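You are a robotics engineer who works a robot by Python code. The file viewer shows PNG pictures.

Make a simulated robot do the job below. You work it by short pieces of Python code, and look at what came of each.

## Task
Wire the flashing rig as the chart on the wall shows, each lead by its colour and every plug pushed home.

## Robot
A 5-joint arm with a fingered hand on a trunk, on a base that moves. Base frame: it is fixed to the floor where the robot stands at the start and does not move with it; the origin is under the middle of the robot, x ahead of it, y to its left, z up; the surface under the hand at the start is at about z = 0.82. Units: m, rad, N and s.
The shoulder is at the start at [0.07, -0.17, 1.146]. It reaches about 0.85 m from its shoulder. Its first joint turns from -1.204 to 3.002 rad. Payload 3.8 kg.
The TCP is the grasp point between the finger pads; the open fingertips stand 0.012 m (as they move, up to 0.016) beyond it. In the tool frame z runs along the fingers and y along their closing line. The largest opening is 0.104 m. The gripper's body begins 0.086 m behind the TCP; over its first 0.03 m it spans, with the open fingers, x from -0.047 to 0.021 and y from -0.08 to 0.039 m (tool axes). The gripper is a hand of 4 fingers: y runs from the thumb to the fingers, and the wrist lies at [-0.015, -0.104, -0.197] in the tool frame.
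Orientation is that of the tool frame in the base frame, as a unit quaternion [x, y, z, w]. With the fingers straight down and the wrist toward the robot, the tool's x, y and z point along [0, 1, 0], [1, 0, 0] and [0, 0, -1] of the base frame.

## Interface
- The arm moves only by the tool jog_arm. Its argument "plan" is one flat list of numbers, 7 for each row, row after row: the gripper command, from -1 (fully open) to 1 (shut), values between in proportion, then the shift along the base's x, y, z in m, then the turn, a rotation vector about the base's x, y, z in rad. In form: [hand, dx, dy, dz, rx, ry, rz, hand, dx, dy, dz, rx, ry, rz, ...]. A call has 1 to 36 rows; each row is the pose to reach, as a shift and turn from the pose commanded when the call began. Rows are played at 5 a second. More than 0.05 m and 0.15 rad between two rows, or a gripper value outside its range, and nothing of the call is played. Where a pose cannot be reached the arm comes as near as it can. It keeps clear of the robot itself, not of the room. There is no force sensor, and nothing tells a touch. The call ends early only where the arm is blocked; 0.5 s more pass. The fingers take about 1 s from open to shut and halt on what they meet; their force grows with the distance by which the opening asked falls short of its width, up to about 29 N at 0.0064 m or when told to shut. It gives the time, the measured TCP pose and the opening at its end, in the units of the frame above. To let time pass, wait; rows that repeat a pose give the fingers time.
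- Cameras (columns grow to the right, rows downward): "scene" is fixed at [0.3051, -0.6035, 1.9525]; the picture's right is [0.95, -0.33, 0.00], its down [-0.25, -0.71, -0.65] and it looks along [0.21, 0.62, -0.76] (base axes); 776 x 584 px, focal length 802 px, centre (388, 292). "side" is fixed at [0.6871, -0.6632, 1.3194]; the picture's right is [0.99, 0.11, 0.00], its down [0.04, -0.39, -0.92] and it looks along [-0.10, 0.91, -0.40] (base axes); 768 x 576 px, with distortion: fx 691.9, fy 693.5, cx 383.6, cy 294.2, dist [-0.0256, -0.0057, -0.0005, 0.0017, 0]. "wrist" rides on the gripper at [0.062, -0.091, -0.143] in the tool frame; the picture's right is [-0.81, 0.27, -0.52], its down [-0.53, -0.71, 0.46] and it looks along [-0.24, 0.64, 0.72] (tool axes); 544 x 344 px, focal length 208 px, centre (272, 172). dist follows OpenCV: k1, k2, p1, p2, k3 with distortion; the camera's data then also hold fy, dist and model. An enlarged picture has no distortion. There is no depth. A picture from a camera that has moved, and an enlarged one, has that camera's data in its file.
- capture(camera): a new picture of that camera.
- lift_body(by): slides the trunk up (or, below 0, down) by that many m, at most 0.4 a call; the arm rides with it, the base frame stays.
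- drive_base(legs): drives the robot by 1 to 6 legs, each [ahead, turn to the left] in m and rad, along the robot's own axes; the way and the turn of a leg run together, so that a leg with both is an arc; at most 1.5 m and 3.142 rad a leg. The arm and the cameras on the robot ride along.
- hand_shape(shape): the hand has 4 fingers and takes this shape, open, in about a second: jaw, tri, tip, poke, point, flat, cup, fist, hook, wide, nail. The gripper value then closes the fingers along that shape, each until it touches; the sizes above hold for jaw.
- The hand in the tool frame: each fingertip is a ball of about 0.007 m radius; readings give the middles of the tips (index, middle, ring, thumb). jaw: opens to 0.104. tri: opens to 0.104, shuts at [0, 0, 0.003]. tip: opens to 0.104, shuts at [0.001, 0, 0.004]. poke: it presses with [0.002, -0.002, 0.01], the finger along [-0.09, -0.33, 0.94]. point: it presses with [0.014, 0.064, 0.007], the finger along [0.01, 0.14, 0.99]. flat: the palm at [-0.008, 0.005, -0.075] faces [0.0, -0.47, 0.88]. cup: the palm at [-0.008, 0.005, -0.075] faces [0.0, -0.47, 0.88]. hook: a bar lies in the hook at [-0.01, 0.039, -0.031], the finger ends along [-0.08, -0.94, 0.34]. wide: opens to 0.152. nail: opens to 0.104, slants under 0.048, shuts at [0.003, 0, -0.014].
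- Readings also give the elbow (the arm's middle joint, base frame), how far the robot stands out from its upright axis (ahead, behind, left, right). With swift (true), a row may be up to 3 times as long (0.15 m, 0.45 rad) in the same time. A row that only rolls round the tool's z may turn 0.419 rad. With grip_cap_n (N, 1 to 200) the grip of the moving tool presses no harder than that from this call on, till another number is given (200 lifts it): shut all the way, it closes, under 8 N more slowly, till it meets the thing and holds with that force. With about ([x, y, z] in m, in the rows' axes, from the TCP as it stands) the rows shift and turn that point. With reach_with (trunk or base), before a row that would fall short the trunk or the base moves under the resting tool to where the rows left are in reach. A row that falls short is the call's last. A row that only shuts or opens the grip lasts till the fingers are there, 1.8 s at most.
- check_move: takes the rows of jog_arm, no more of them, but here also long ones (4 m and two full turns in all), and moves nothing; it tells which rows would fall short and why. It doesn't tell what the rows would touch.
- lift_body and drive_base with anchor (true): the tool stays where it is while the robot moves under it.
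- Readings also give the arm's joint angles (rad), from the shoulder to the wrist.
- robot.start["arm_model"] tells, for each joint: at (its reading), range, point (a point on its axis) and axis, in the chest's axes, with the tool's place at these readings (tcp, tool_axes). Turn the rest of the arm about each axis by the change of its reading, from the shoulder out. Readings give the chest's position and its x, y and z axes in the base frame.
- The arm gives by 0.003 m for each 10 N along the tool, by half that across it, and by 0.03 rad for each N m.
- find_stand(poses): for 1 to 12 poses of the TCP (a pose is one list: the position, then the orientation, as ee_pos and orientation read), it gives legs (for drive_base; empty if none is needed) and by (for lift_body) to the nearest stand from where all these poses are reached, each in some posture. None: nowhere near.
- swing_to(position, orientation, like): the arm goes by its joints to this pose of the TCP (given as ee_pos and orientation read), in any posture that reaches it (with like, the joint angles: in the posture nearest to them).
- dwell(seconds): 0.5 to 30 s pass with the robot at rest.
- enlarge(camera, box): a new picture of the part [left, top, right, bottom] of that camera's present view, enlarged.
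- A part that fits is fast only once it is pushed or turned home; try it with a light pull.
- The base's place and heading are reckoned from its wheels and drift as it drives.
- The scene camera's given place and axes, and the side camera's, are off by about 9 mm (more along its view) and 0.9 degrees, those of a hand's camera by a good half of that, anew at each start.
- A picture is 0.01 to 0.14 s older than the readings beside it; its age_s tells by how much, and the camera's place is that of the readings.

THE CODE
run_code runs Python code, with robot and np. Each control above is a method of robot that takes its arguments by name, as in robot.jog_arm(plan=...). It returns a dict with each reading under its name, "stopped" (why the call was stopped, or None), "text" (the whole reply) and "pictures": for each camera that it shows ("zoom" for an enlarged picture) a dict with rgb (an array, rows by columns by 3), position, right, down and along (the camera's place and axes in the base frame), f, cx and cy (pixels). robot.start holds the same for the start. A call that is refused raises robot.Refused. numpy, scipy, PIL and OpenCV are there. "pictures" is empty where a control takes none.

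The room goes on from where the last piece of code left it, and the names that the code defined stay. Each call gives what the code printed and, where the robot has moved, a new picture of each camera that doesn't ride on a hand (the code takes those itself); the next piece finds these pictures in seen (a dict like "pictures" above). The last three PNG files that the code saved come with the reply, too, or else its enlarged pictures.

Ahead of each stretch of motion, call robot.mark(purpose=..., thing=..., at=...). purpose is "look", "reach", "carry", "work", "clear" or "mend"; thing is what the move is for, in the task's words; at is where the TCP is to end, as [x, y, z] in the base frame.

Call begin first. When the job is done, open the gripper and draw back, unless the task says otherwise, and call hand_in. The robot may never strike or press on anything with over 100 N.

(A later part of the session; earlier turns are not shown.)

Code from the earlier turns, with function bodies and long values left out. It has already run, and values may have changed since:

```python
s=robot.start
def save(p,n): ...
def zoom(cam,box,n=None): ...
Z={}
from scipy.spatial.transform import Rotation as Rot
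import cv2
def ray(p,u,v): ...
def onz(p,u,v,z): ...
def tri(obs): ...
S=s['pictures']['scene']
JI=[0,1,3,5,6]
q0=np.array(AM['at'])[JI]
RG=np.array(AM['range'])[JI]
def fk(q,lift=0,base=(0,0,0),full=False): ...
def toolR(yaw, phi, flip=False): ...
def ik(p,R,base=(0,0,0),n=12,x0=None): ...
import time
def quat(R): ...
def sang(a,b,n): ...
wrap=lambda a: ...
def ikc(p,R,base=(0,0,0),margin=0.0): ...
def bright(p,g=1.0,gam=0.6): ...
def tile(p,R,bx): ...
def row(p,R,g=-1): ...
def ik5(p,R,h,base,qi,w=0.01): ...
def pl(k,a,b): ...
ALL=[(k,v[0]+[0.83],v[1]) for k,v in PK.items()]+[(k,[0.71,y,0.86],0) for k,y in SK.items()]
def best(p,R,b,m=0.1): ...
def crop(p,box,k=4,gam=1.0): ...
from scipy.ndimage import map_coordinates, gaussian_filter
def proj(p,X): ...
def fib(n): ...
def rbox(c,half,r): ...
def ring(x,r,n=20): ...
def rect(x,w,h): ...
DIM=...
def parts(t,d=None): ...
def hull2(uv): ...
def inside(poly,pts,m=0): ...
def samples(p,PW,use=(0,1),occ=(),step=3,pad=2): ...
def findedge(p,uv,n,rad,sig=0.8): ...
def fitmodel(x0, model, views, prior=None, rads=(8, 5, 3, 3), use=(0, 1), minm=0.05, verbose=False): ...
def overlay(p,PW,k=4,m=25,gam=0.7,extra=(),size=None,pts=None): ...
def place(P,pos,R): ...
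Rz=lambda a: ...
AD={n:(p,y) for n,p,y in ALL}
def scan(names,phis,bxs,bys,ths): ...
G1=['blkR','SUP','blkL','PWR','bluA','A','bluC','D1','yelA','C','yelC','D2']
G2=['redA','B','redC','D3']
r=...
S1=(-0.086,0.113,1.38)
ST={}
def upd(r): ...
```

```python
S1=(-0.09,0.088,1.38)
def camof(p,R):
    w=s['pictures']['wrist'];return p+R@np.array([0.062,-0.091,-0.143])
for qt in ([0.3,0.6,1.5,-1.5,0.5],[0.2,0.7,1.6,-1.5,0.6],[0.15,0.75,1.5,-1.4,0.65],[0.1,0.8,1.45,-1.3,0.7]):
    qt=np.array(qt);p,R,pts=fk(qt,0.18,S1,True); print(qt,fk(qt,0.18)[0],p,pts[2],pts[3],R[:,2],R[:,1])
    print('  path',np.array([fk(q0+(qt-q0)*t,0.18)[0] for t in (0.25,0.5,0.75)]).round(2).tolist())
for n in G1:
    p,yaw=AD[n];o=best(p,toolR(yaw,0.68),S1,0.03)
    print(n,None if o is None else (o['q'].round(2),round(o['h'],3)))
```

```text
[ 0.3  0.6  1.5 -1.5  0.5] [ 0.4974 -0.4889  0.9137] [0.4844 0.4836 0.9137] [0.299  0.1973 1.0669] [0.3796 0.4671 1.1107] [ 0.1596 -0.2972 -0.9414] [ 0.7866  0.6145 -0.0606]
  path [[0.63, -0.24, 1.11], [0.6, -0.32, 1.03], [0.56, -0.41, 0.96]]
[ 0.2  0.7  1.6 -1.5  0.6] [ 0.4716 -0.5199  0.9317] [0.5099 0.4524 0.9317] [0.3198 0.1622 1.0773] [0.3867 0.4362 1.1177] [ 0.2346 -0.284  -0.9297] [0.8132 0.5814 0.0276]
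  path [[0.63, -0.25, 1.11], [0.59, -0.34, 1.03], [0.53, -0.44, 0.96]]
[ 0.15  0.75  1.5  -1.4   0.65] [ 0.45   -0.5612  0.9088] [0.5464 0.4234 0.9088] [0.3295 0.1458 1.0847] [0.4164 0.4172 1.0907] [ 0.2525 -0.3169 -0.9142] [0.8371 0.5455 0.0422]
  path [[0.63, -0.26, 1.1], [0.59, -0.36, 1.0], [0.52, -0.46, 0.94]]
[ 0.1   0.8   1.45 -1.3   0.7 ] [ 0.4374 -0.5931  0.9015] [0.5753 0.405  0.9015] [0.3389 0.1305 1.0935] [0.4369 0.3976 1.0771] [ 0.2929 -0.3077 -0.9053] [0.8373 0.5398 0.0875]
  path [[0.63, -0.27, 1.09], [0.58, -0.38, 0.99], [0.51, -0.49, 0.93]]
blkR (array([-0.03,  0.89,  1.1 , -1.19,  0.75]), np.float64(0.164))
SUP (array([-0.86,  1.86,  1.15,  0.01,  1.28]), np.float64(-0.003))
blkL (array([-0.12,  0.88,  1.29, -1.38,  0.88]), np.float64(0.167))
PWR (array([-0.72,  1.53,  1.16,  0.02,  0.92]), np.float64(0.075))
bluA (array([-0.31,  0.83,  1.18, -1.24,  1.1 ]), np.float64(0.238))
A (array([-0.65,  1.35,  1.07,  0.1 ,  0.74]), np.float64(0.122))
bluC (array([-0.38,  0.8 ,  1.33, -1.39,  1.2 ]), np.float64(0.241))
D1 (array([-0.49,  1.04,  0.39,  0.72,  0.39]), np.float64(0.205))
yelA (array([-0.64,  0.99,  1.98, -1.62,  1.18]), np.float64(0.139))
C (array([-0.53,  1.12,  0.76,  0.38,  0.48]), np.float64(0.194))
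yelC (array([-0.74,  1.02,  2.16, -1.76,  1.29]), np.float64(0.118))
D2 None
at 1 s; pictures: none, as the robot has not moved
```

```python
CM={}
def gval(w): return float(np.clip(1-2*w/0.104,-1,1))
def show(r,extra=''):
    print('t',r['t'],'p',r['ee_pos'],'gap',r['finger_gap'],'q',ST['q'],'h',round(ST['h'],4),'base',np.round(ST['base'],4),'stopped',r['stopped'],extra)
def sync(): CM['p']=ST['p'].copy();CM['R']=ST['R'].copy()
def rotv(A,B): return Rot.from_matrix(A@B.T).as_rotvec()
def mkrows(poses,g):
    gs=g if np.ndim(g) else [g]*len(poses);rows=[]
    for (p,R),gg in zip(poses,gs): rows+=[float(gg)]+[float(v) for v in p-CM['p']]+[float(v) for v in rotv(R,CM['R'])]
    return rows
def play(poses,g,check=True,**kw):
    rows=mkrows(poses,g)
    if check:
        c=robot.check_move(plan=rows)
        if 'every row is in reach' not in c['text']: print('CHECK:',c['text']); raise RuntimeError('not in reach')
    r=upd(robot.jog_arm(plan=rows,**kw))
    CM['p'],CM['R']=poses[-1][0].copy(),poses[-1][1].copy();CM['g']=rows[-7]
    show(r,'err mm %s rot %s'%(((ST['p']-CM['p'])*1000).round(1),rotv(ST['R'],CM['R']).round(4)))
    if r['stopped']: print(r['text'])
    return r
def resample(P,Rs,dmax=0.04,amax=0.125,nmin=3,ease=True):
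    # dense path -> rows with eased speed
    P=np.array(P);d=np.linalg.norm(np.diff(P,axis=0),axis=1)/dmax;a=np.array([np.linalg.norm(rotv(Rs[i+1],Rs[i])) for i in range(len(P)-1)])/amax
    c=np.r_[0,np.cumsum(np.maximum(d,a)+1e-9)];n=max(nmin,int(np.ceil(c[-1]))+(2 if ease else 0))
    w=np.minimum(np.minimum(np.arange(1,n+1),np.arange(n,0,-1))/3.,1) if ease else np.ones(n)
    ss=np.cumsum(w)/w.sum()*c[-1];out=[]
    for x in ss:
        i=min(np.searchsorted(c,x,'right')-1,len(P)-2);t=(x-c[i])/(c[i+1]-c[i])
        out.append((P[i]+(P[i+1]-P[i])*t,Rot.from_rotvec(rotv(Rs[i+1],Rs[i])*t).as_matrix()@Rs[i]))
    return out
def jpath(qt,n=40):
    q=np.clip(ST['q'],RG[:,0]+.003,RG[:,1]-.003);F=[fk(q+(qt-q)*t,ST['h'],ST['base']) for t in np.linspace(0,1,n)]
    dp=CM['p']-F[0][0];dr=rotv(CM['R'],F[0][1])
    return [f[0]+dp*(1-t) for f,t in zip(F,np.linspace(0,1,n))],[Rot.from_rotvec(dr*(1-t)).as_matrix()@f[1] for f,t in zip(F,np.linspace(0,1,n))]
def lift(by,**kw):
    r=upd(robot.lift_body(by=float(by),**kw));sync();show(r);return r
qt,e,er=ik5(np.array([0.51,0.35,1.06]),toolR(-1.2,0.5),0.165,S1,np.array([0.4,0.8,1.6,-1.5,0.5]));print(qt,e,er,fk(qt,0.165))
if qt[3]>-1.95 and np.abs(e).max()<1e-3:
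    robot.mark(purpose='reach',thing='black lead plug',at=[0.655,0.24,0.83])
    lift(0.165)
    poses=resample(*jpath(qt)); print(np.array([p for p,R in poses]).round(3))
    play(poses,np.linspace(-1,gval(0.026),len(poses)+1)[1:]); print(ST['r']['text'])
```

```text
[ 0.0386  1.0319  2.0645 -2.0071  0.7751] [ 0.      0.0001 -0.0001] [-0.0198 -0.2417  0.0819] (array([ 0.3711, -0.5395,  1.0599]), array([[ 0.7209,  0.5964, -0.3529],
       [ 0.401 , -0.7743, -0.4896],
       [-0.5652,  0.2115, -0.7974]]))
at 1 s; pictures: none, as the robot has not moved
```

```python
qt=np.array([0.25,0.98,1.8,-1.65,0.65]);pt=fk(qt,0.165,S1,True);print(pt[0],pt[1],pt[2][2:4],fk(qt,0.165)[0])
path=np.array([fk(q0+(qt-q0)*t,0.165)[0] for t in np.linspace(0,1,6)]);print(path)
if path[:,2].min()>1.02 and pt[0][1]<0.42:
    robot.mark(purpose='reach',thing='black lead plug',at=[0.655,0.24,0.83])
    lift(0.165)
    poses=resample(*jpath(qt))
    play(poses,np.linspace(-1,gval(0.026),len(poses)+1)[1:]); print(ST['r']['text'])
    save(robot.capture(camera='wrist')['pictures']['wrist'],'a.png')
```

```text
[0.5744 0.4338 1.0817] [[-0.3705  0.7982  0.4749]
 [ 0.8159  0.5241 -0.2443]
 [-0.4439  0.297  -0.8454]] [array([0.3809, 0.1452, 1.135 ]), array([0.4029, 0.415 , 1.2241])] [ 0.4655 -0.5868  1.0817]
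[[ 0.6353 -0.1605  1.193 ]
 [ 0.6221 -0.2608  1.1298]
 [ 0.5899 -0.3583  1.0843]
 [ 0.5469 -0.4481  1.0611]
 [ 0.5025 -0.5256  1.0612]
 [ 0.4655 -0.5868  1.0817]]
at 1 s; pictures: none, as the robot has not moved
```

```python
qt=np.array([0.1,1.02,1.85,-1.78,0.72]);pt=fk(qt,0.165,S1,True);print(pt[0],pt[1],pt[2][2:4],fk(qt,0.165)[0])
path=np.array([fk(q0+(qt-q0)*t,0.165)[0] for t in np.linspace(0,1,6)]);print(path)
if path[:,2].min()>1.0 and pt[0][1]<0.42:
    robot.mark(purpose='reach',thing='black lead plug',at=[0.655,0.24,0.83])
    lift(0.165)
    poses=resample(*jpath(qt))
    play(poses,np.linspace(-1,gval(0.026),len(poses)+1)[1:]); print(ST['r']['text'])
    save(robot.capture(camera='wrist')['pictures']['wrist'],'a.png')
```

```text
[0.5634 0.3765 1.0465] [[-0.2891  0.8556  0.4293]
 [ 0.785   0.4686 -0.4052]
 [-0.5479  0.2199 -0.8072]] [array([0.3827, 0.116 , 1.1371]), array([0.3936, 0.3957, 1.1909])] [ 0.4072 -0.5868  1.0465]
[[ 0.6353 -0.1605  1.193 ]
 [ 0.6108 -0.2637  1.1143]
 [ 0.5644 -0.3625  1.0575]
 [ 0.5071 -0.4521  1.028 ]
 [ 0.451  -0.5281  1.026 ]
 [ 0.4072 -0.5868  1.0465]]
t 3.5 p [0.6353, -0.1608, 1.1931] gap 0.1039 q [ 1.011  0.01   1.649 -2.012 -0.003] h 0.1627 base [ 0.002  -0.0004  0.    ] stopped None 
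t 7.1 p [0.4077, -0.5888, 1.0444] gap 0.0238 q [ 0.103  1.021  1.845 -1.777  0.717] h 0.1627 base [ 0.0015 -0.0005  0.0001] stopped None err mm [-1.5 -1.6  0.2] rot [-0.0011  0.0006  0.0015]
t: 7.1
ee_pos: [0.4077, -0.5888, 1.0444]
orientation: [0.904, 0.292, -0.239, 0.199]
finger_gap: 0.0238
shape: tip
fingertips: [[0.0007, 0.0191, 0.0034], [-0.0087, -0.004, -0.0473], [-0.0244, -0.0081, -0.0546], [0.0, -0.0205, 0.0032]]
joint angles: [0.103, 1.021, 0.0, 1.845, 0.0, -1.777, 0.717]
elbow: [0.1195, -0.4581, 1.1349]
joints allow a turn about the tool's z of: [0.0, 0.0]
trunk travel left (down, up): [-0.763, 0.177]
robot x, y, heading: [0.0016, -0.0001, -0.0]
stands out: [0.474, 0.272, 0.309, 0.617]
chest position: [0.0003, -0.0005, 1.3084]
chest axes: [[1.0, 0.0001, 0.0001], [-0.0001, 1.0, 0.0003], [-0.0001, -0.0003, 1.0]]
at 7 s; pictures: scene, side, a.png
```

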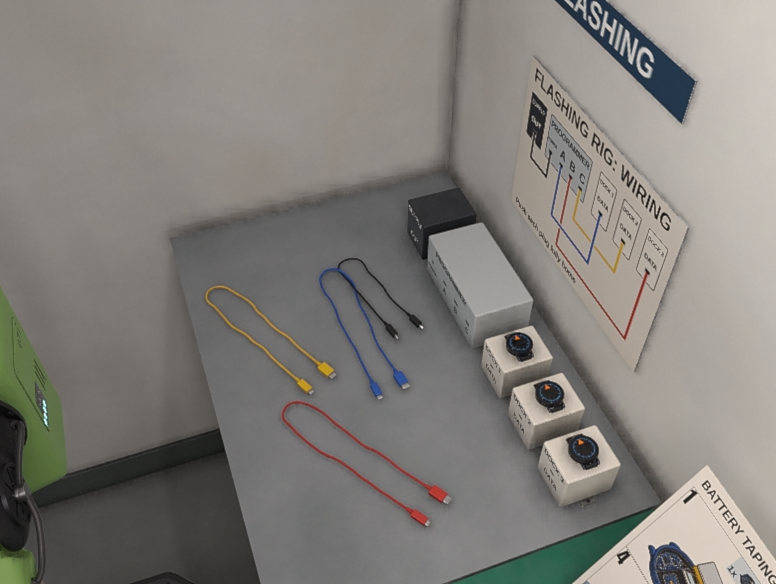

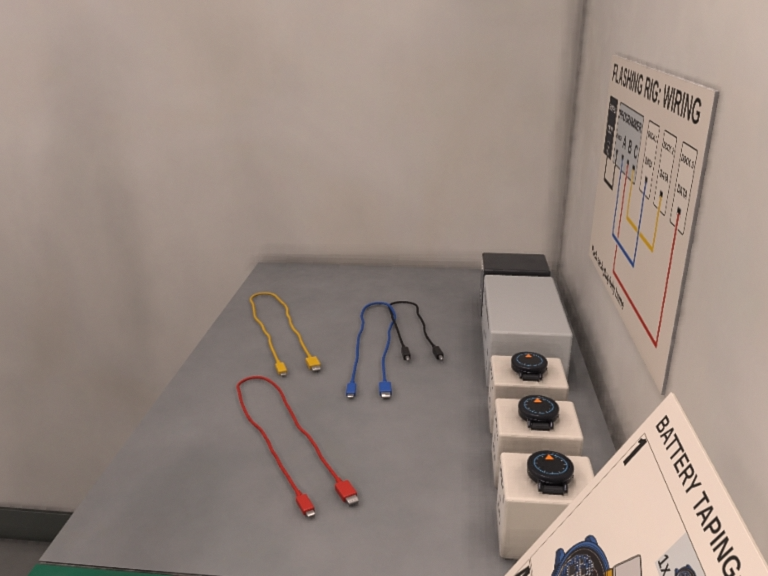

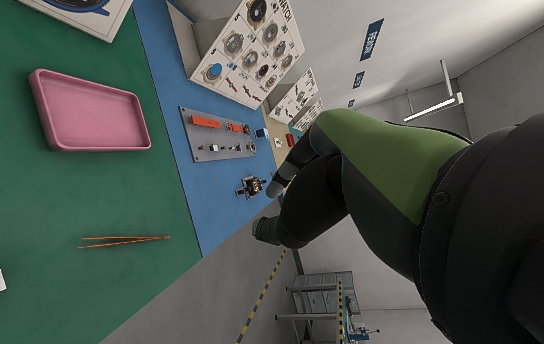

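```python
CAMF={'scene':(802.3,388.,292.,776,584),'side':(691.9,383.6,294.2,768,576),'wrist':(207.8,272.,172.,544,344)}
def mosaic(cam,box,k=6):
    f,cx,cy,W,H=CAMF[cam];tw,th=int(np.ceil(W/k)),int(np.ceil(H/k));out=None
    F=f*k;N=(int((box[2]-box[0])*k),int((box[3]-box[1])*k));CX=(cx-box[0])*k;CY=(cy-box[1])*k
    acc=np.zeros((N[1],N[0],3),np.float32);wt=np.zeros((N[1],N[0]),np.float32)
    nx=max(1,int(np.ceil((box[2]-box[0]-8)/(tw-8))));ny=max(1,int(np.ceil((box[3]-box[1]-8)/(th-8))))
    for y0 in np.linspace(box[1],max(box[1],box[3]-th),ny):
        for x0 in np.linspace(box[0],max(box[0],box[2]-tw),nx):
            x0=int(min(x0,W-tw));y0=int(min(y0,H-th));p=zoom(cam,[x0,y0,x0+tw,y0+th]);a=F/p['f']
            M=np.array([[a,0,CX-a*p['cx']],[0,a,CY-a*p['cy']]])
            hh,ww=p['rgb'].shape[:2];w=np.minimum.outer(np.minimum(np.arange(hh),np.arange(hh)[::-1]),np.minimum(np.arange(ww),np.arange(ww)[::-1])).clip(0,20).astype(np.float32)
            w=cv2.warpAffine(w,M,N);acc+=cv2.warpAffine(p['rgb'].astype(np.float32),M,N,flags=cv2.INTER_CUBIC)*w[...,None];wt+=w
            if out is None: out={q:p[q] for q in ('position','right','down','along')}
            assert np.allclose(p['along'],out['along'],atol=2e-3)
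    out.update(rgb=np.clip(acc/np.maximum(wt,1e-6)[...,None],0,255).astype(np.uint8),f=F,cx=CX,cy=CY,cam=cam);return out
t0=time.time()
MS=mosaic('scene',[160,160,680,560]);MD=mosaic('side',[220,240,620,570]);print(time.time()-t0,MS['rgb'].shape,MD['rgb'].shape)
for n,M in (('scene',MS),('side',MD)): print({k:v for k,v in M.items() if k!='rgb'})
save(bright(zoom('scene',[60,480,300,584])),'a.png')
save(MS['rgb'][100:1300,1400:2400],'b.png');save(MD['rgb'][50:1980,1500:2400][::1],'c.png')
for u in [(130,583),(165,574),(208,583)]: print([onz(S,*u,z).round(3) for z in (0.1,0.2,0.3)])
```

```text
66.94941926002502 (2400, 3120, 3) (1980, 2400, 3)
{'position': array([ 0.3051, -0.6035,  1.9525]), 'right': array([ 0.9456, -0.3254,  0.    ]), 'down': array([-0.2459, -0.7147, -0.6547]), 'along': array([ 0.213 ,  0.6191, -0.7559]), 'f': 4813.799999999999, 'cx': 1368.0, 'cy': 792.0, 'cam': 'scene'}
{'position': array([ 0.6871, -0.6632,  1.3194]), 'right': array([0.9936, 0.1134, 0.    ]), 'down': array([ 0.0449, -0.3934, -0.9183]), 'along': array([-0.1041,  0.9123, -0.396 ]), 'f': 4151.4, 'cx': 981.6000000000001, 'cy': 325.19999999999993, 'cam': 'side'}
[array([-0.031,  0.263,  0.1  ]), array([-0.013,  0.216,  0.2  ]), array([0.005, 0.169, 0.3  ])]
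[array([0.049, 0.258, 0.1  ]), array([0.063, 0.211, 0.2  ]), array([0.077, 0.165, 0.3  ])]
[array([0.14 , 0.204, 0.1  ]), array([0.149, 0.16 , 0.2  ]), array([0.158, 0.117, 0.3  ])]
at 7 s; pictures: a.png, b.png, c.png
```

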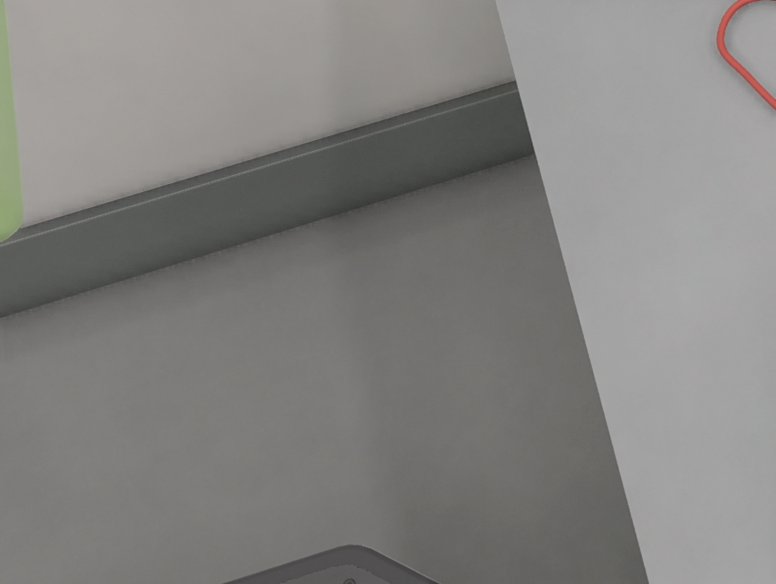

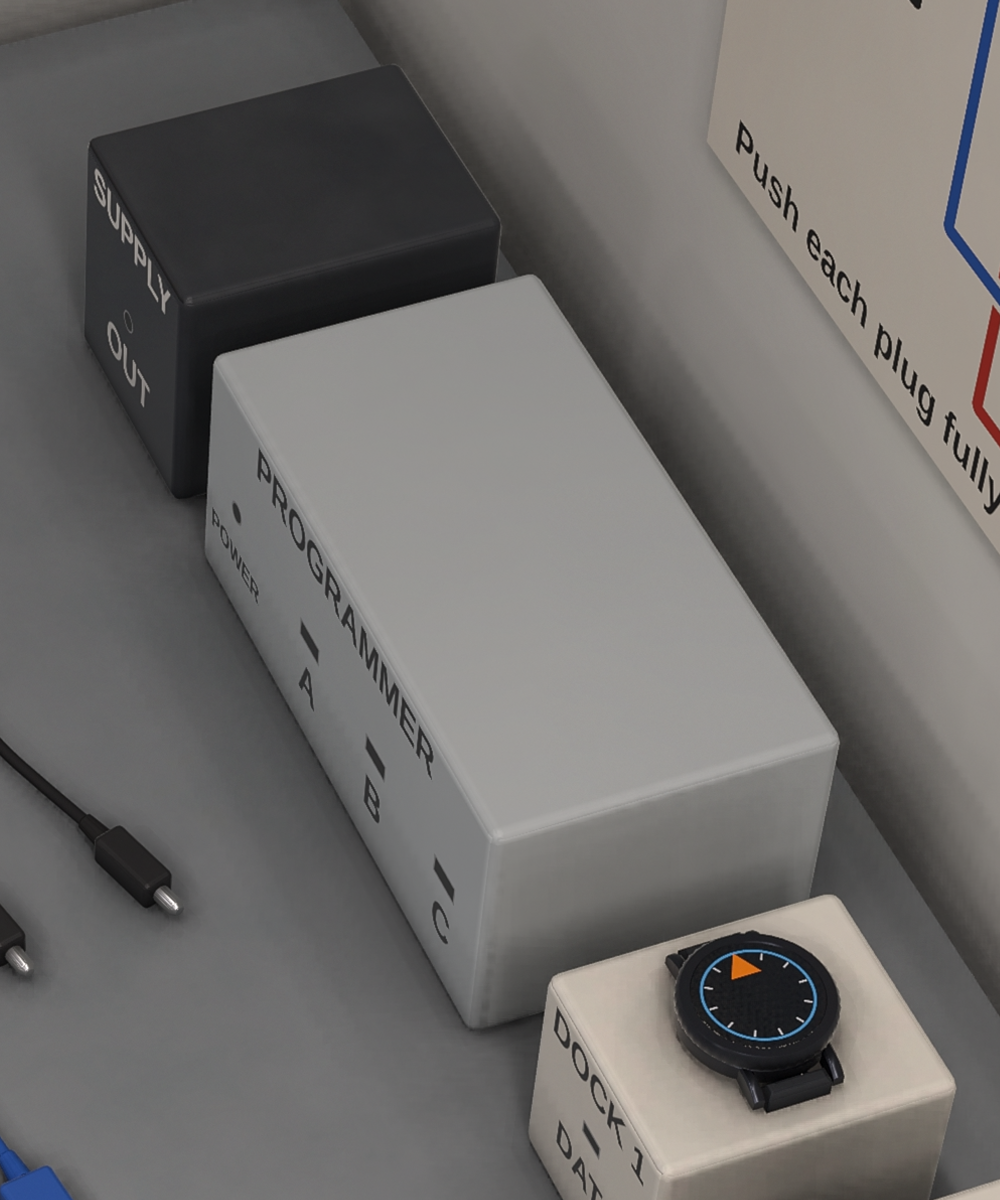

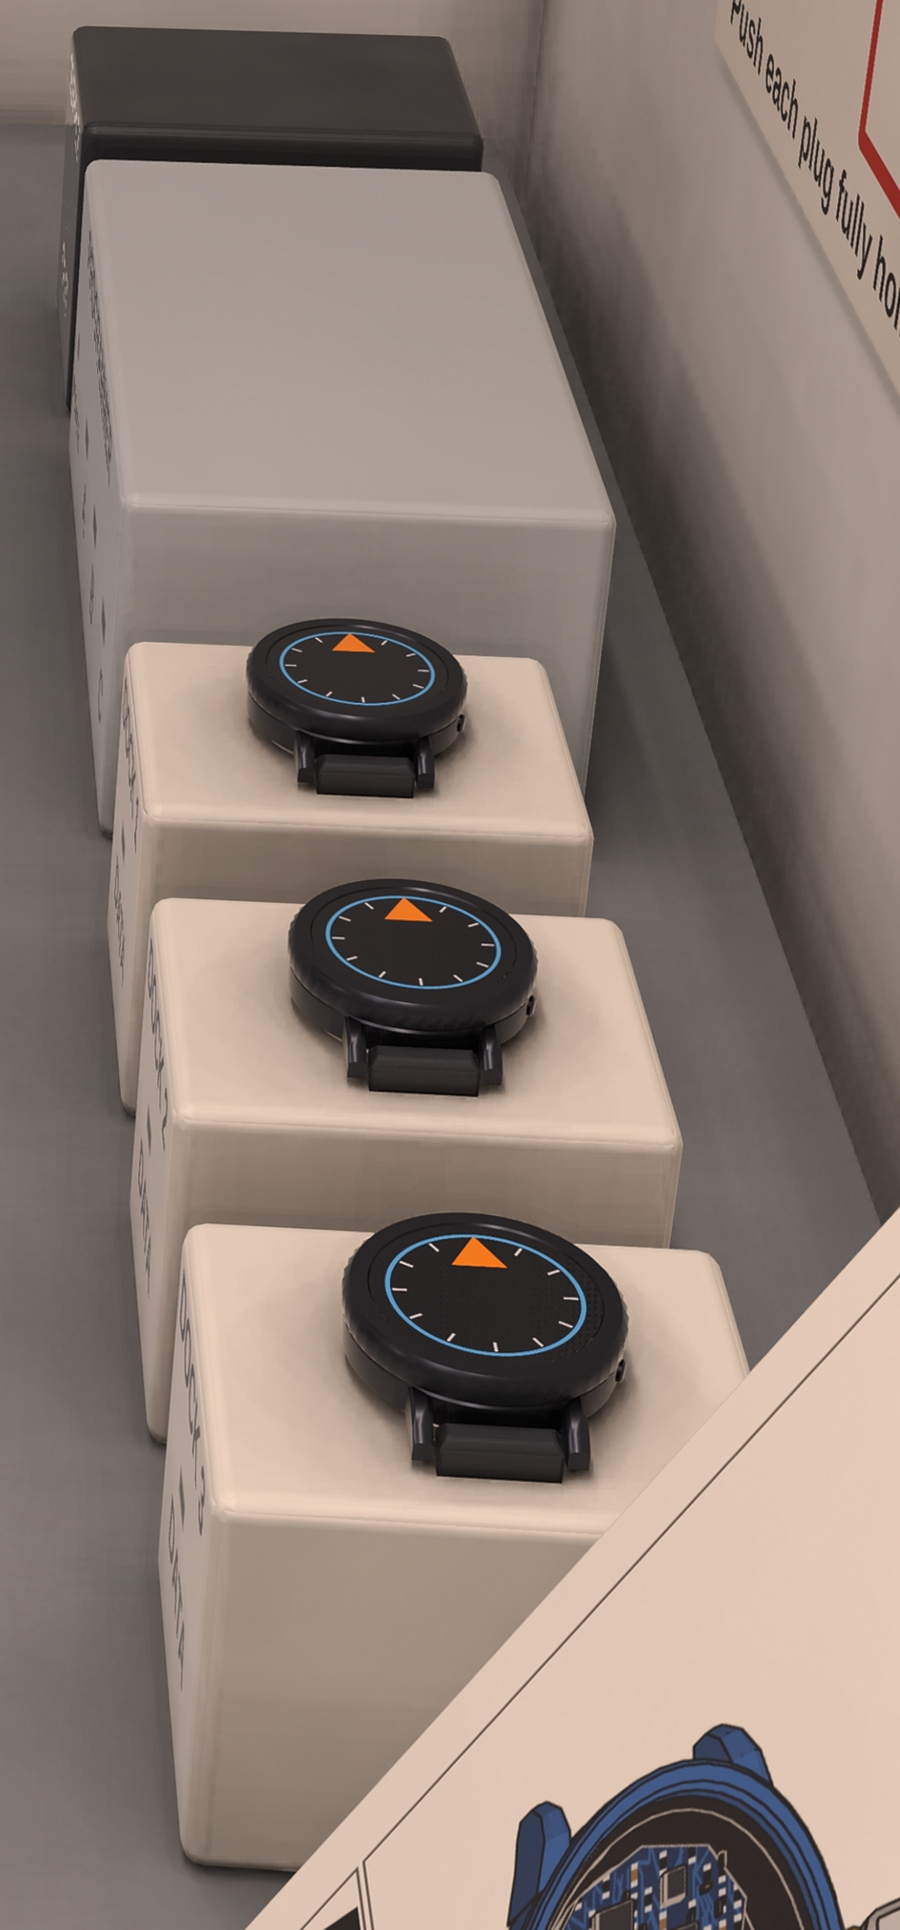

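```python
robot.mark(purpose='reach',thing='black lead plug',at=[0.655,0.24,0.83])
r=upd(robot.drive_base(legs=[[-0.16,1.15],[0.175,0.23]]));sync();show(r);print(r['text'])
W1=robot.capture(camera='wrist')['pictures']['wrist'];save(crop(W1,[0,0,544,344],2,0.7),'a.png')
print({k:v for k,v in W1.items() if k!='rgb'})
```

```text
t 12.0 p [0.5798, 0.3662, 1.045] gap 0.0255 q [ 0.099  1.023  1.845 -1.773  0.719] h 0.1625 base [-0.0761  0.0796  1.3801] stopped None 
t: 12.0
ee_pos: [0.5798, 0.3662, 1.045]
orientation: [0.512, 0.801, -0.056, 0.305]
finger_gap: 0.0255
shape: tip
fingertips: [[0.0007, 0.0196, 0.0033], [-0.0087, -0.004, -0.0473], [-0.0244, -0.0081, -0.0546], [0.0004, -0.0211, 0.0027]]
joint angles: [0.099, 1.023, 0.0, 1.845, 0.0, -1.773, 0.719]
elbow: [0.3969, 0.1079, 1.136]
trunk travel left (down, up): [-0.761, 0.179]
robot x, y, heading: [-0.0773, 0.0786, 1.379]
stands out: [0.473, 0.272, 0.309, 0.618]
chest position: [-0.0763, 0.0784, 1.3082]
chest axes: [[0.1895, 0.9819, 0.0007], [-0.9819, 0.1895, 0.0003], [0.0001, -0.0008, 1.0]]
{'position': array([0.4208, 0.4313, 1.1055]), 'right': array([ 0.2475, -0.2979,  0.9219]), 'down': array([-0.2574, -0.9375, -0.2339]), 'along': array([ 0.934 , -0.1793, -0.3087]), 'f': 207.8, 'cx': 272.0, 'cy': 172.0, 'age_s': 0.013}
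at 12 s; pictures: scene, side, a.png
```

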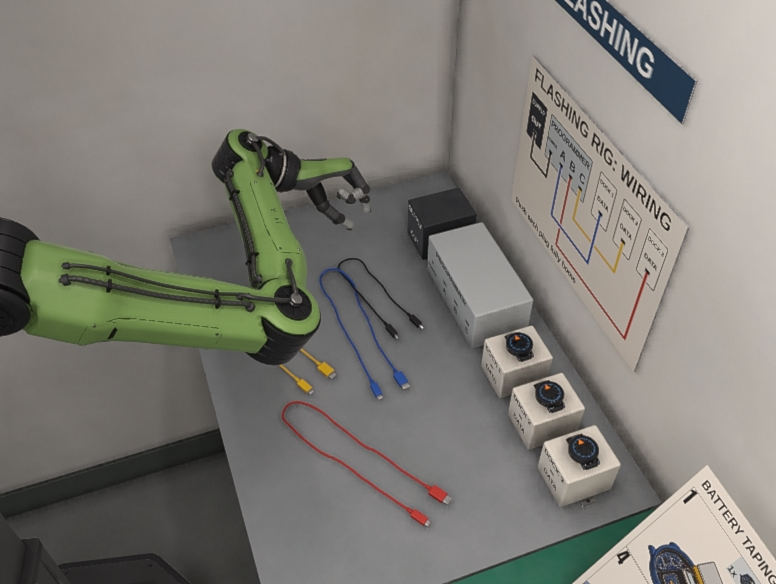

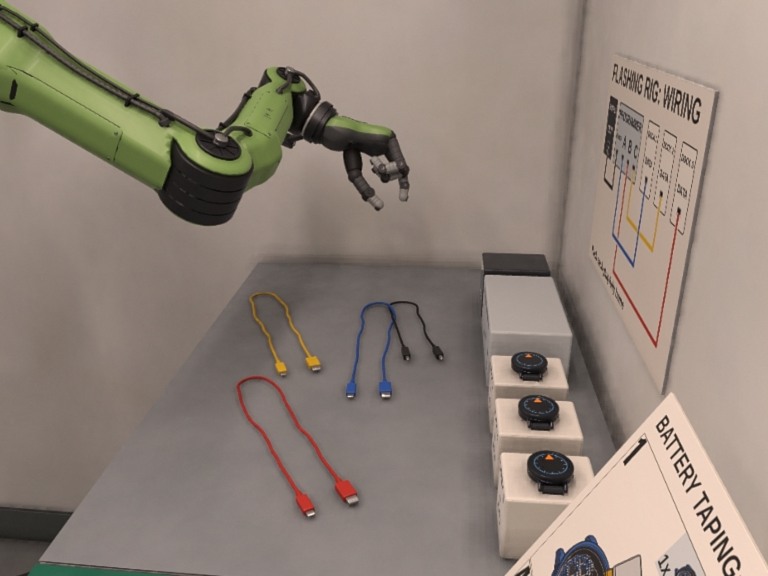

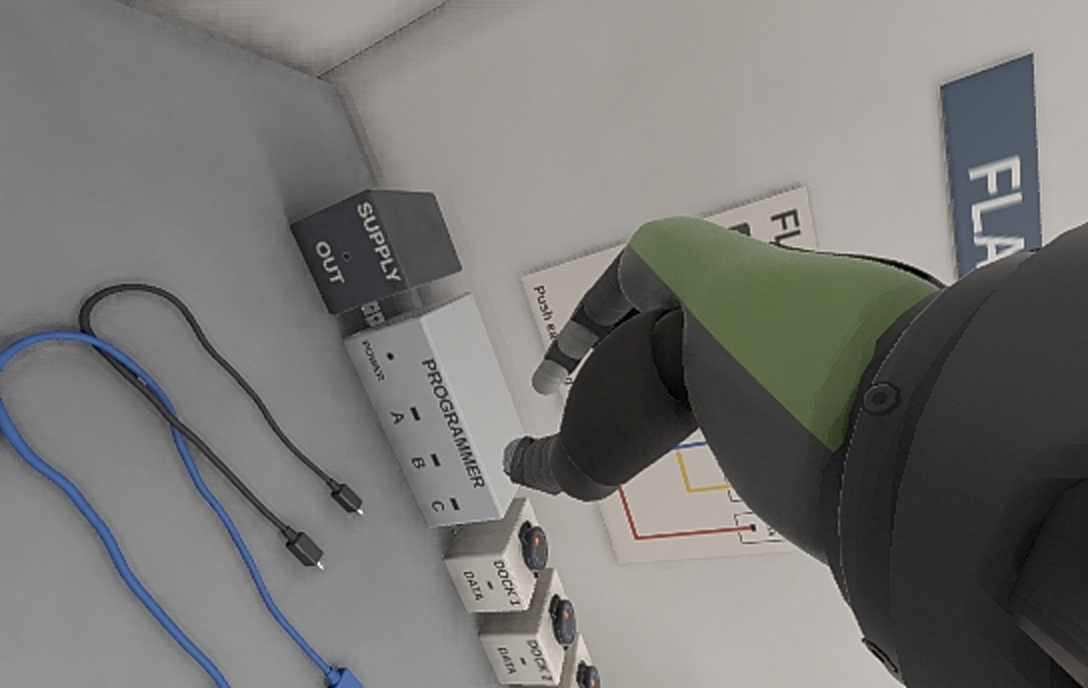

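```python
def state(): return dict(p=ST['p'].copy(),R=ST['R'].copy(),tips=np.array(ST['r']['fingertips']),gap=ST['r']['finger_gap'])
MW1=mosaic('wrist',[130,85,310,344],5); MW1b=mosaic('wrist',[130,225,221,344],6)
H1=dict(st=state(),scene=zoom('scene',[295,150,425,248]),side=zoom('side',[320,130,448,226]),wrist=MW1)
save(crop(MW1,[0,0,900,1295],1,0.7),'a.png');save(H1['scene'],'b.png');save(H1['side'],'c.png')
print(MW1['position'],MW1b['position'],H1['st'])
```

```text
[0.4208 0.4313 1.1055] [0.4208 0.4313 1.1055] {'p': array([0.5798, 0.3662, 1.045 ]), 'R': array([[-0.2896,  0.8545,  0.4313],
       [ 0.7861,  0.4694, -0.4021],
       [-0.546 ,  0.2226, -0.8077]]), 'tips': array([[ 0.0007,  0.0196,  0.0033],
       [-0.0087, -0.004 , -0.0473],
       [-0.0244, -0.0081, -0.0546],
       [ 0.0004, -0.0211,  0.0027]]), 'gap': 0.0255}
at 12 s; pictures: a.png, b.png, c.png
```

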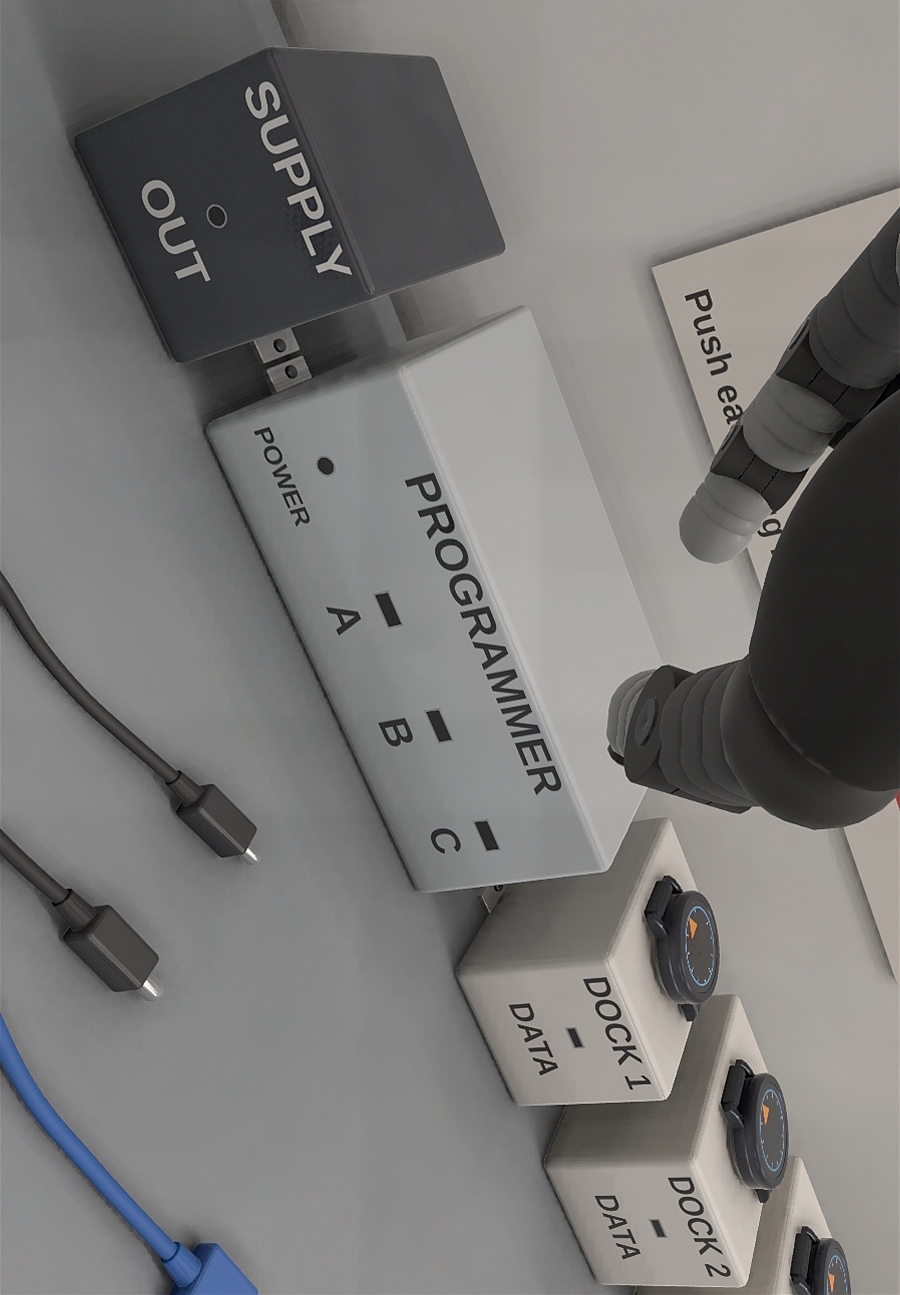

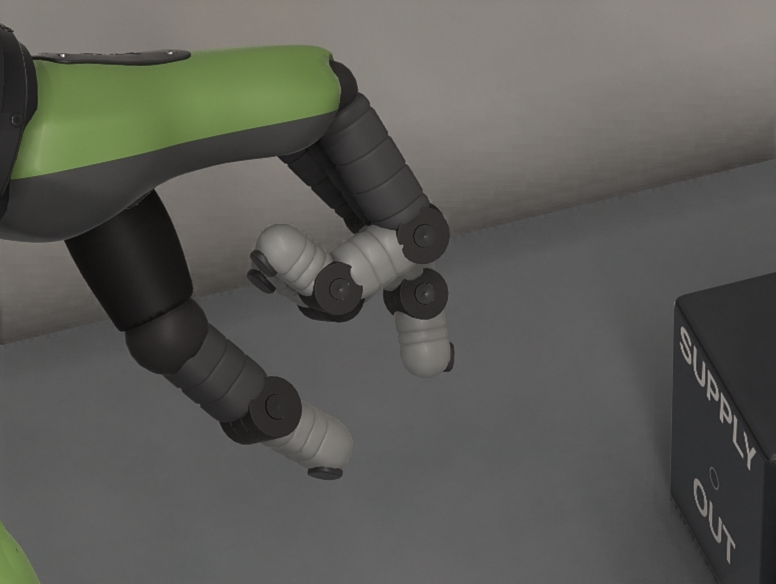

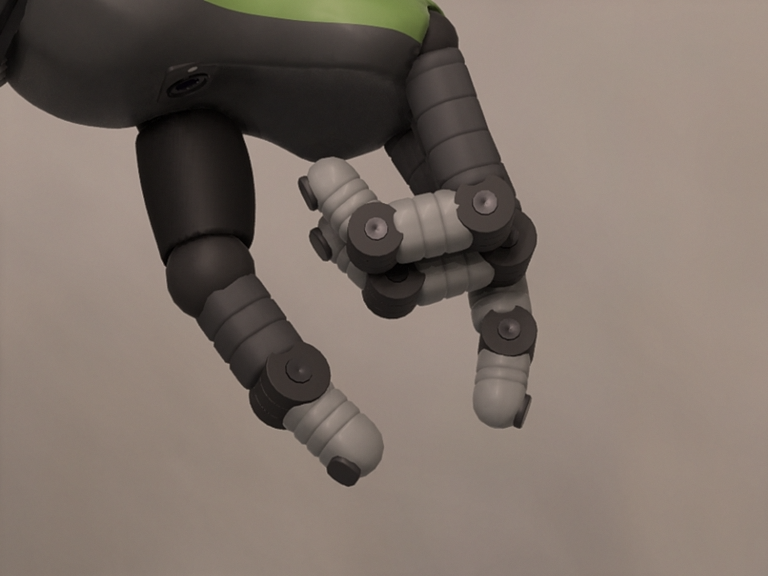

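```python
from scipy import ndimage as ndi
def blob(p,uv,rad=30,mode='dark'):
    u,v=int(uv[0]),int(uv[1]);a=p['rgb'][max(v-rad,0):v+rad+1,max(u-rad,0):u+rad+1].astype(float);o=np.array([max(u-rad,0),max(v-rad,0)])
    g={'dark':-a.mean(2),'orange':a[...,0]-a[...,2]}[mode];g=gaussian_filter(g,0.7)
    c=(v-o[1],u-o[0]);fg=g[c[0]-2:c[0]+3,c[1]-2:c[1]+3].max();bg=np.median(g)
    lab,_=ndi.label(g>(fg+bg)/2);sub=lab[c[0]-2:c[0]+3,c[1]-2:c[1]+3];l=np.bincount(sub[sub>0]).argmax()
    m=ndi.binary_dilation(lab==l,iterations=1);w=np.clip((g-bg)/(fg-bg)*2-0.5,0,1)*m
    y,x=ndi.center_of_mass(w);return np.array([x,y])+o
for k in ('ts','hs','d1','d2'): Z[k]['cam']='side'
for k in ('tc','hc','s1','s2','s3','s4','s5'): Z[k]['cam']='scene'
for k in ('w1','w2'): Z[k]['cam']='wrist';Z[k]['pose']='H0'
H1['scene']['cam']='scene';H1['side']['cam']='side';MW1['pose']='H1';MW1b['pose']='H1'
w0=s['pictures']['wrist']
def camR(p): 
    return Rot.from_matrix(np.c_[p['right'],p['down'],p['along']]).as_matrix()
# nominal hand-eye from readings
def he_from(p,tp,tR): return tR.T@(p['position']-tp),tR.T@camR(p)
print(he_from(w0,np.array(s['ee_pos']),Rot.from_quat(s['orientation']).as_matrix()));print(he_from(MW1,H1['st']['p'],H1['st']['R']))
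OBS=[]
def add(name,p,uv,sig=1.0,mode=None,rad=30):
    e=blob(p,uv,rad,mode) if mode else np.array(uv,float)
    if np.linalg.norm(e-uv)>5: print('moved',name,p['cam'],uv,e)
    OBS.append((name,p,e,sig))
o=np.array([1400,100])
for n,uv in dict(PWR=(237,512),A=(309,641),B=(375,759),C=(444,878),D1=(592,1138)).items(): add(n,MS,o+uv,0.7,'dark',24)
add('SUP',MS,o+(128,321),1.0);add('t1',MS,o+(744,967),0.7,'orange')
o=np.array([1500,50])
for n,uv in dict(PWR=(79,347),A=(87,437),B=(94,524),C=(103,612),D1=(123,848),D2=(149,1128),D3=(182,1488)).items(): add(n,MD,o+uv,2.0)
for n,uv in dict(t1=(352,645),t2=(407,912),t3=(477,1255)).items(): add(n,MD,o+uv,0.7,'orange',40)
for n,uv in dict(PWR=(325,465),A=(388,609),B=(439,726),C=(485,836),D1=(574,1037),D2=(658,1228)).items(): add(n,MW1,np.array(uv),0.7,'dark',22)
add('SUP',MW1,np.array((217,216)),1.0)
for n,uv in dict(t1=(692,928),t2=(765,1113),t3=(822,1272)).items(): add(n,MW1,np.array(uv),1.0,'orange',15)
for n,uv in dict(D1=(116,127),D2=(273,218),D3=(402,291)).items(): add(n,Z['w1'],np.array(uv),0.5,'dark',11)
for n,uv in dict(t1=(146,34),t2=(302,134),t3=(433,217)).items(): add(n,Z['w1'],np.array(uv),0.5,'orange',15)
save(MS['rgb'][1100:2150,1900:2800],'a.png')
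```

```text
(array([ 0.0604, -0.093 , -0.1434]), array([[-0.8126, -0.5299, -0.2425],
       [ 0.2724, -0.7132,  0.6458],
       [-0.5152,  0.4588,  0.724 ]]))
(array([ 0.0642, -0.0918, -0.1436]), array([[-0.8093, -0.5348, -0.2429],
       [ 0.2769, -0.7121,  0.6452],
       [-0.5181,  0.4549,  0.7244]]))
moved t3 wrist [ 822 1272] [ 832.2524 1275.7279]
at 12 s; pictures: a.png
```

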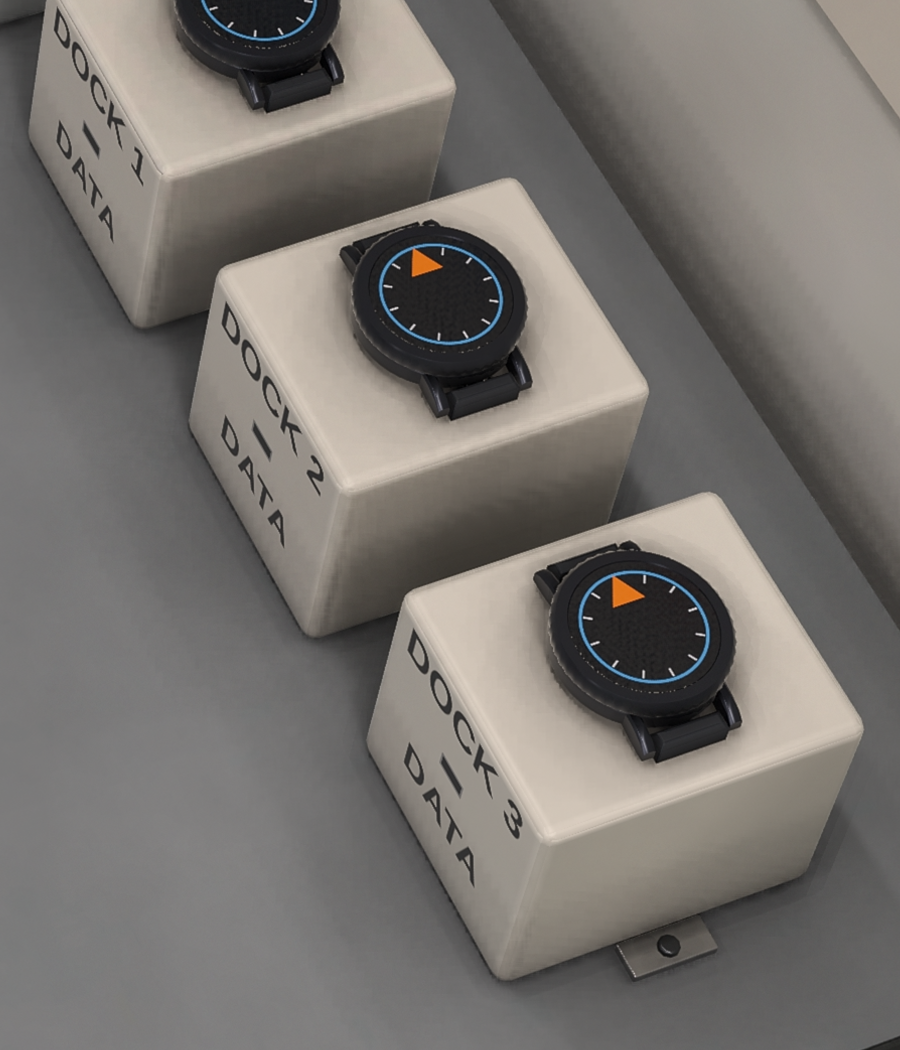

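```python
OBS=[o for o in OBS if not(o[0]=='t3' and o[1] is MW1)]
o=np.array([1900,1100])
add('D2',MS,o+(262,439),0.7,'dark',22);add('D3',MS,o+(451,774),0.7,'dark',24);add('t2',MS,o+(425,264),0.7,'orange');add('t3',MS,o+(626,594),0.7,'orange')
TY=dict(blkR='K',blkL='K',bluA='A',bluC='C',yelA='A',yelC='C',redA='A',redC='C')
def fitflat(p,t,c,yaw,z0=0.82,rads=(12,8,5,3,3),occ=(),use=(0,)):
    P=parts(t);d=DIM[t]
    def model(x,i): return p,place([v+[d['L']/2,0,0] for v in P],np.array([x[0],x[1],z0+d['H']/2]),Rz(x[2])),occ
    x=fitmodel([c[0],c[1],yaw],model,[p],rads=rads,use=use)
    return x,model(x,0)[1]
YAW=dict(blkR=-1.22,blkL=-1.31,bluA=-1.41,bluC=-1.49,yelA=-1.1,yelC=-1.1,redA=-0.99,redC=-0.98)
seedS=dict(blkR=(416,321),blkL=(391,331),bluA=(401,379),bluC=(376,390),yelA=(326,370),yelC=(305,386),redA=(439,493.5),redC=(419,517))
seedD=dict(blkR=(437.5,352),blkL=(406,353),bluA=(385.5,388.5),bluC=(351.5,389.5),yelA=(313.5,362.5),yelC=(280.5,368),redA=(346,490.5),redC=(305.5,504))
ims=[];MS['name']='MS'
def addplug(n,p,uv):
    t=TY[n];c=onz(p,*uv,0.82+DIM[t]['H']/2);x,PW=fitflat(p,t,c,YAW[n])
    OBS.append((n,p,proj(p,[x[0],x[1],0.82+DIM[t]['H']/2])[0],0.7));ims.append(cv2.resize(overlay(p,PW),(280,280),interpolation=cv2.INTER_AREA));print(n,p['cam'],x)
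for n in TY: addplug(n,MS,(np.array(seedS[n])-[160,160])*6)
for n in TY: addplug(n,MD,(np.array(seedD[n])-[220,240])*6)
addplug('blkR',MW1,(217,821));addplug('blkL',MW1,(111,950));addplug('redA',Z['w2'],(257,89));addplug('redC',Z['w2'],(243,251))
save(np.vstack([np.hstack(ims[i:i+5]) for i in range(0,20,5)]),'a.png')
```

```text
blkR scene [ 0.6471  0.2382 -1.2221]
blkL scene [ 0.599   0.2316 -1.3098]
bluA scene [ 0.5798  0.129  -1.3845]
bluC scene [ 0.5333  0.1219 -1.4669]
yelA scene [ 0.4646  0.1888 -1.1051]
yelC scene [ 0.4215  0.1682 -1.1023]
redA scene [ 0.5619 -0.0895 -0.9905]
redC scene [ 0.5219 -0.1157 -0.9688]
blkR side [ 0.6634  0.264  -1.2319]
blkL side [ 0.6156  0.2571 -1.3174]
bluA side [ 0.596   0.1538 -1.406 ]
bluC side [ 0.5499  0.1462 -1.4943]
yelA side [ 0.4823  0.213  -1.1086]
yelC side [ 0.4397  0.1919 -1.1088]
redA side [ 0.5769 -0.0642 -0.9759]
redC side [ 0.5372 -0.0906 -0.9759]
blkR wrist [ 0.6635  0.3013 -1.2083]
blkL wrist [ 0.6158  0.2931 -1.2992]
redA wrist [ 0.5829 -0.0494 -0.9798]
redC wrist [ 0.5432 -0.076  -0.9853]
at 12 s; pictures: a.png
```

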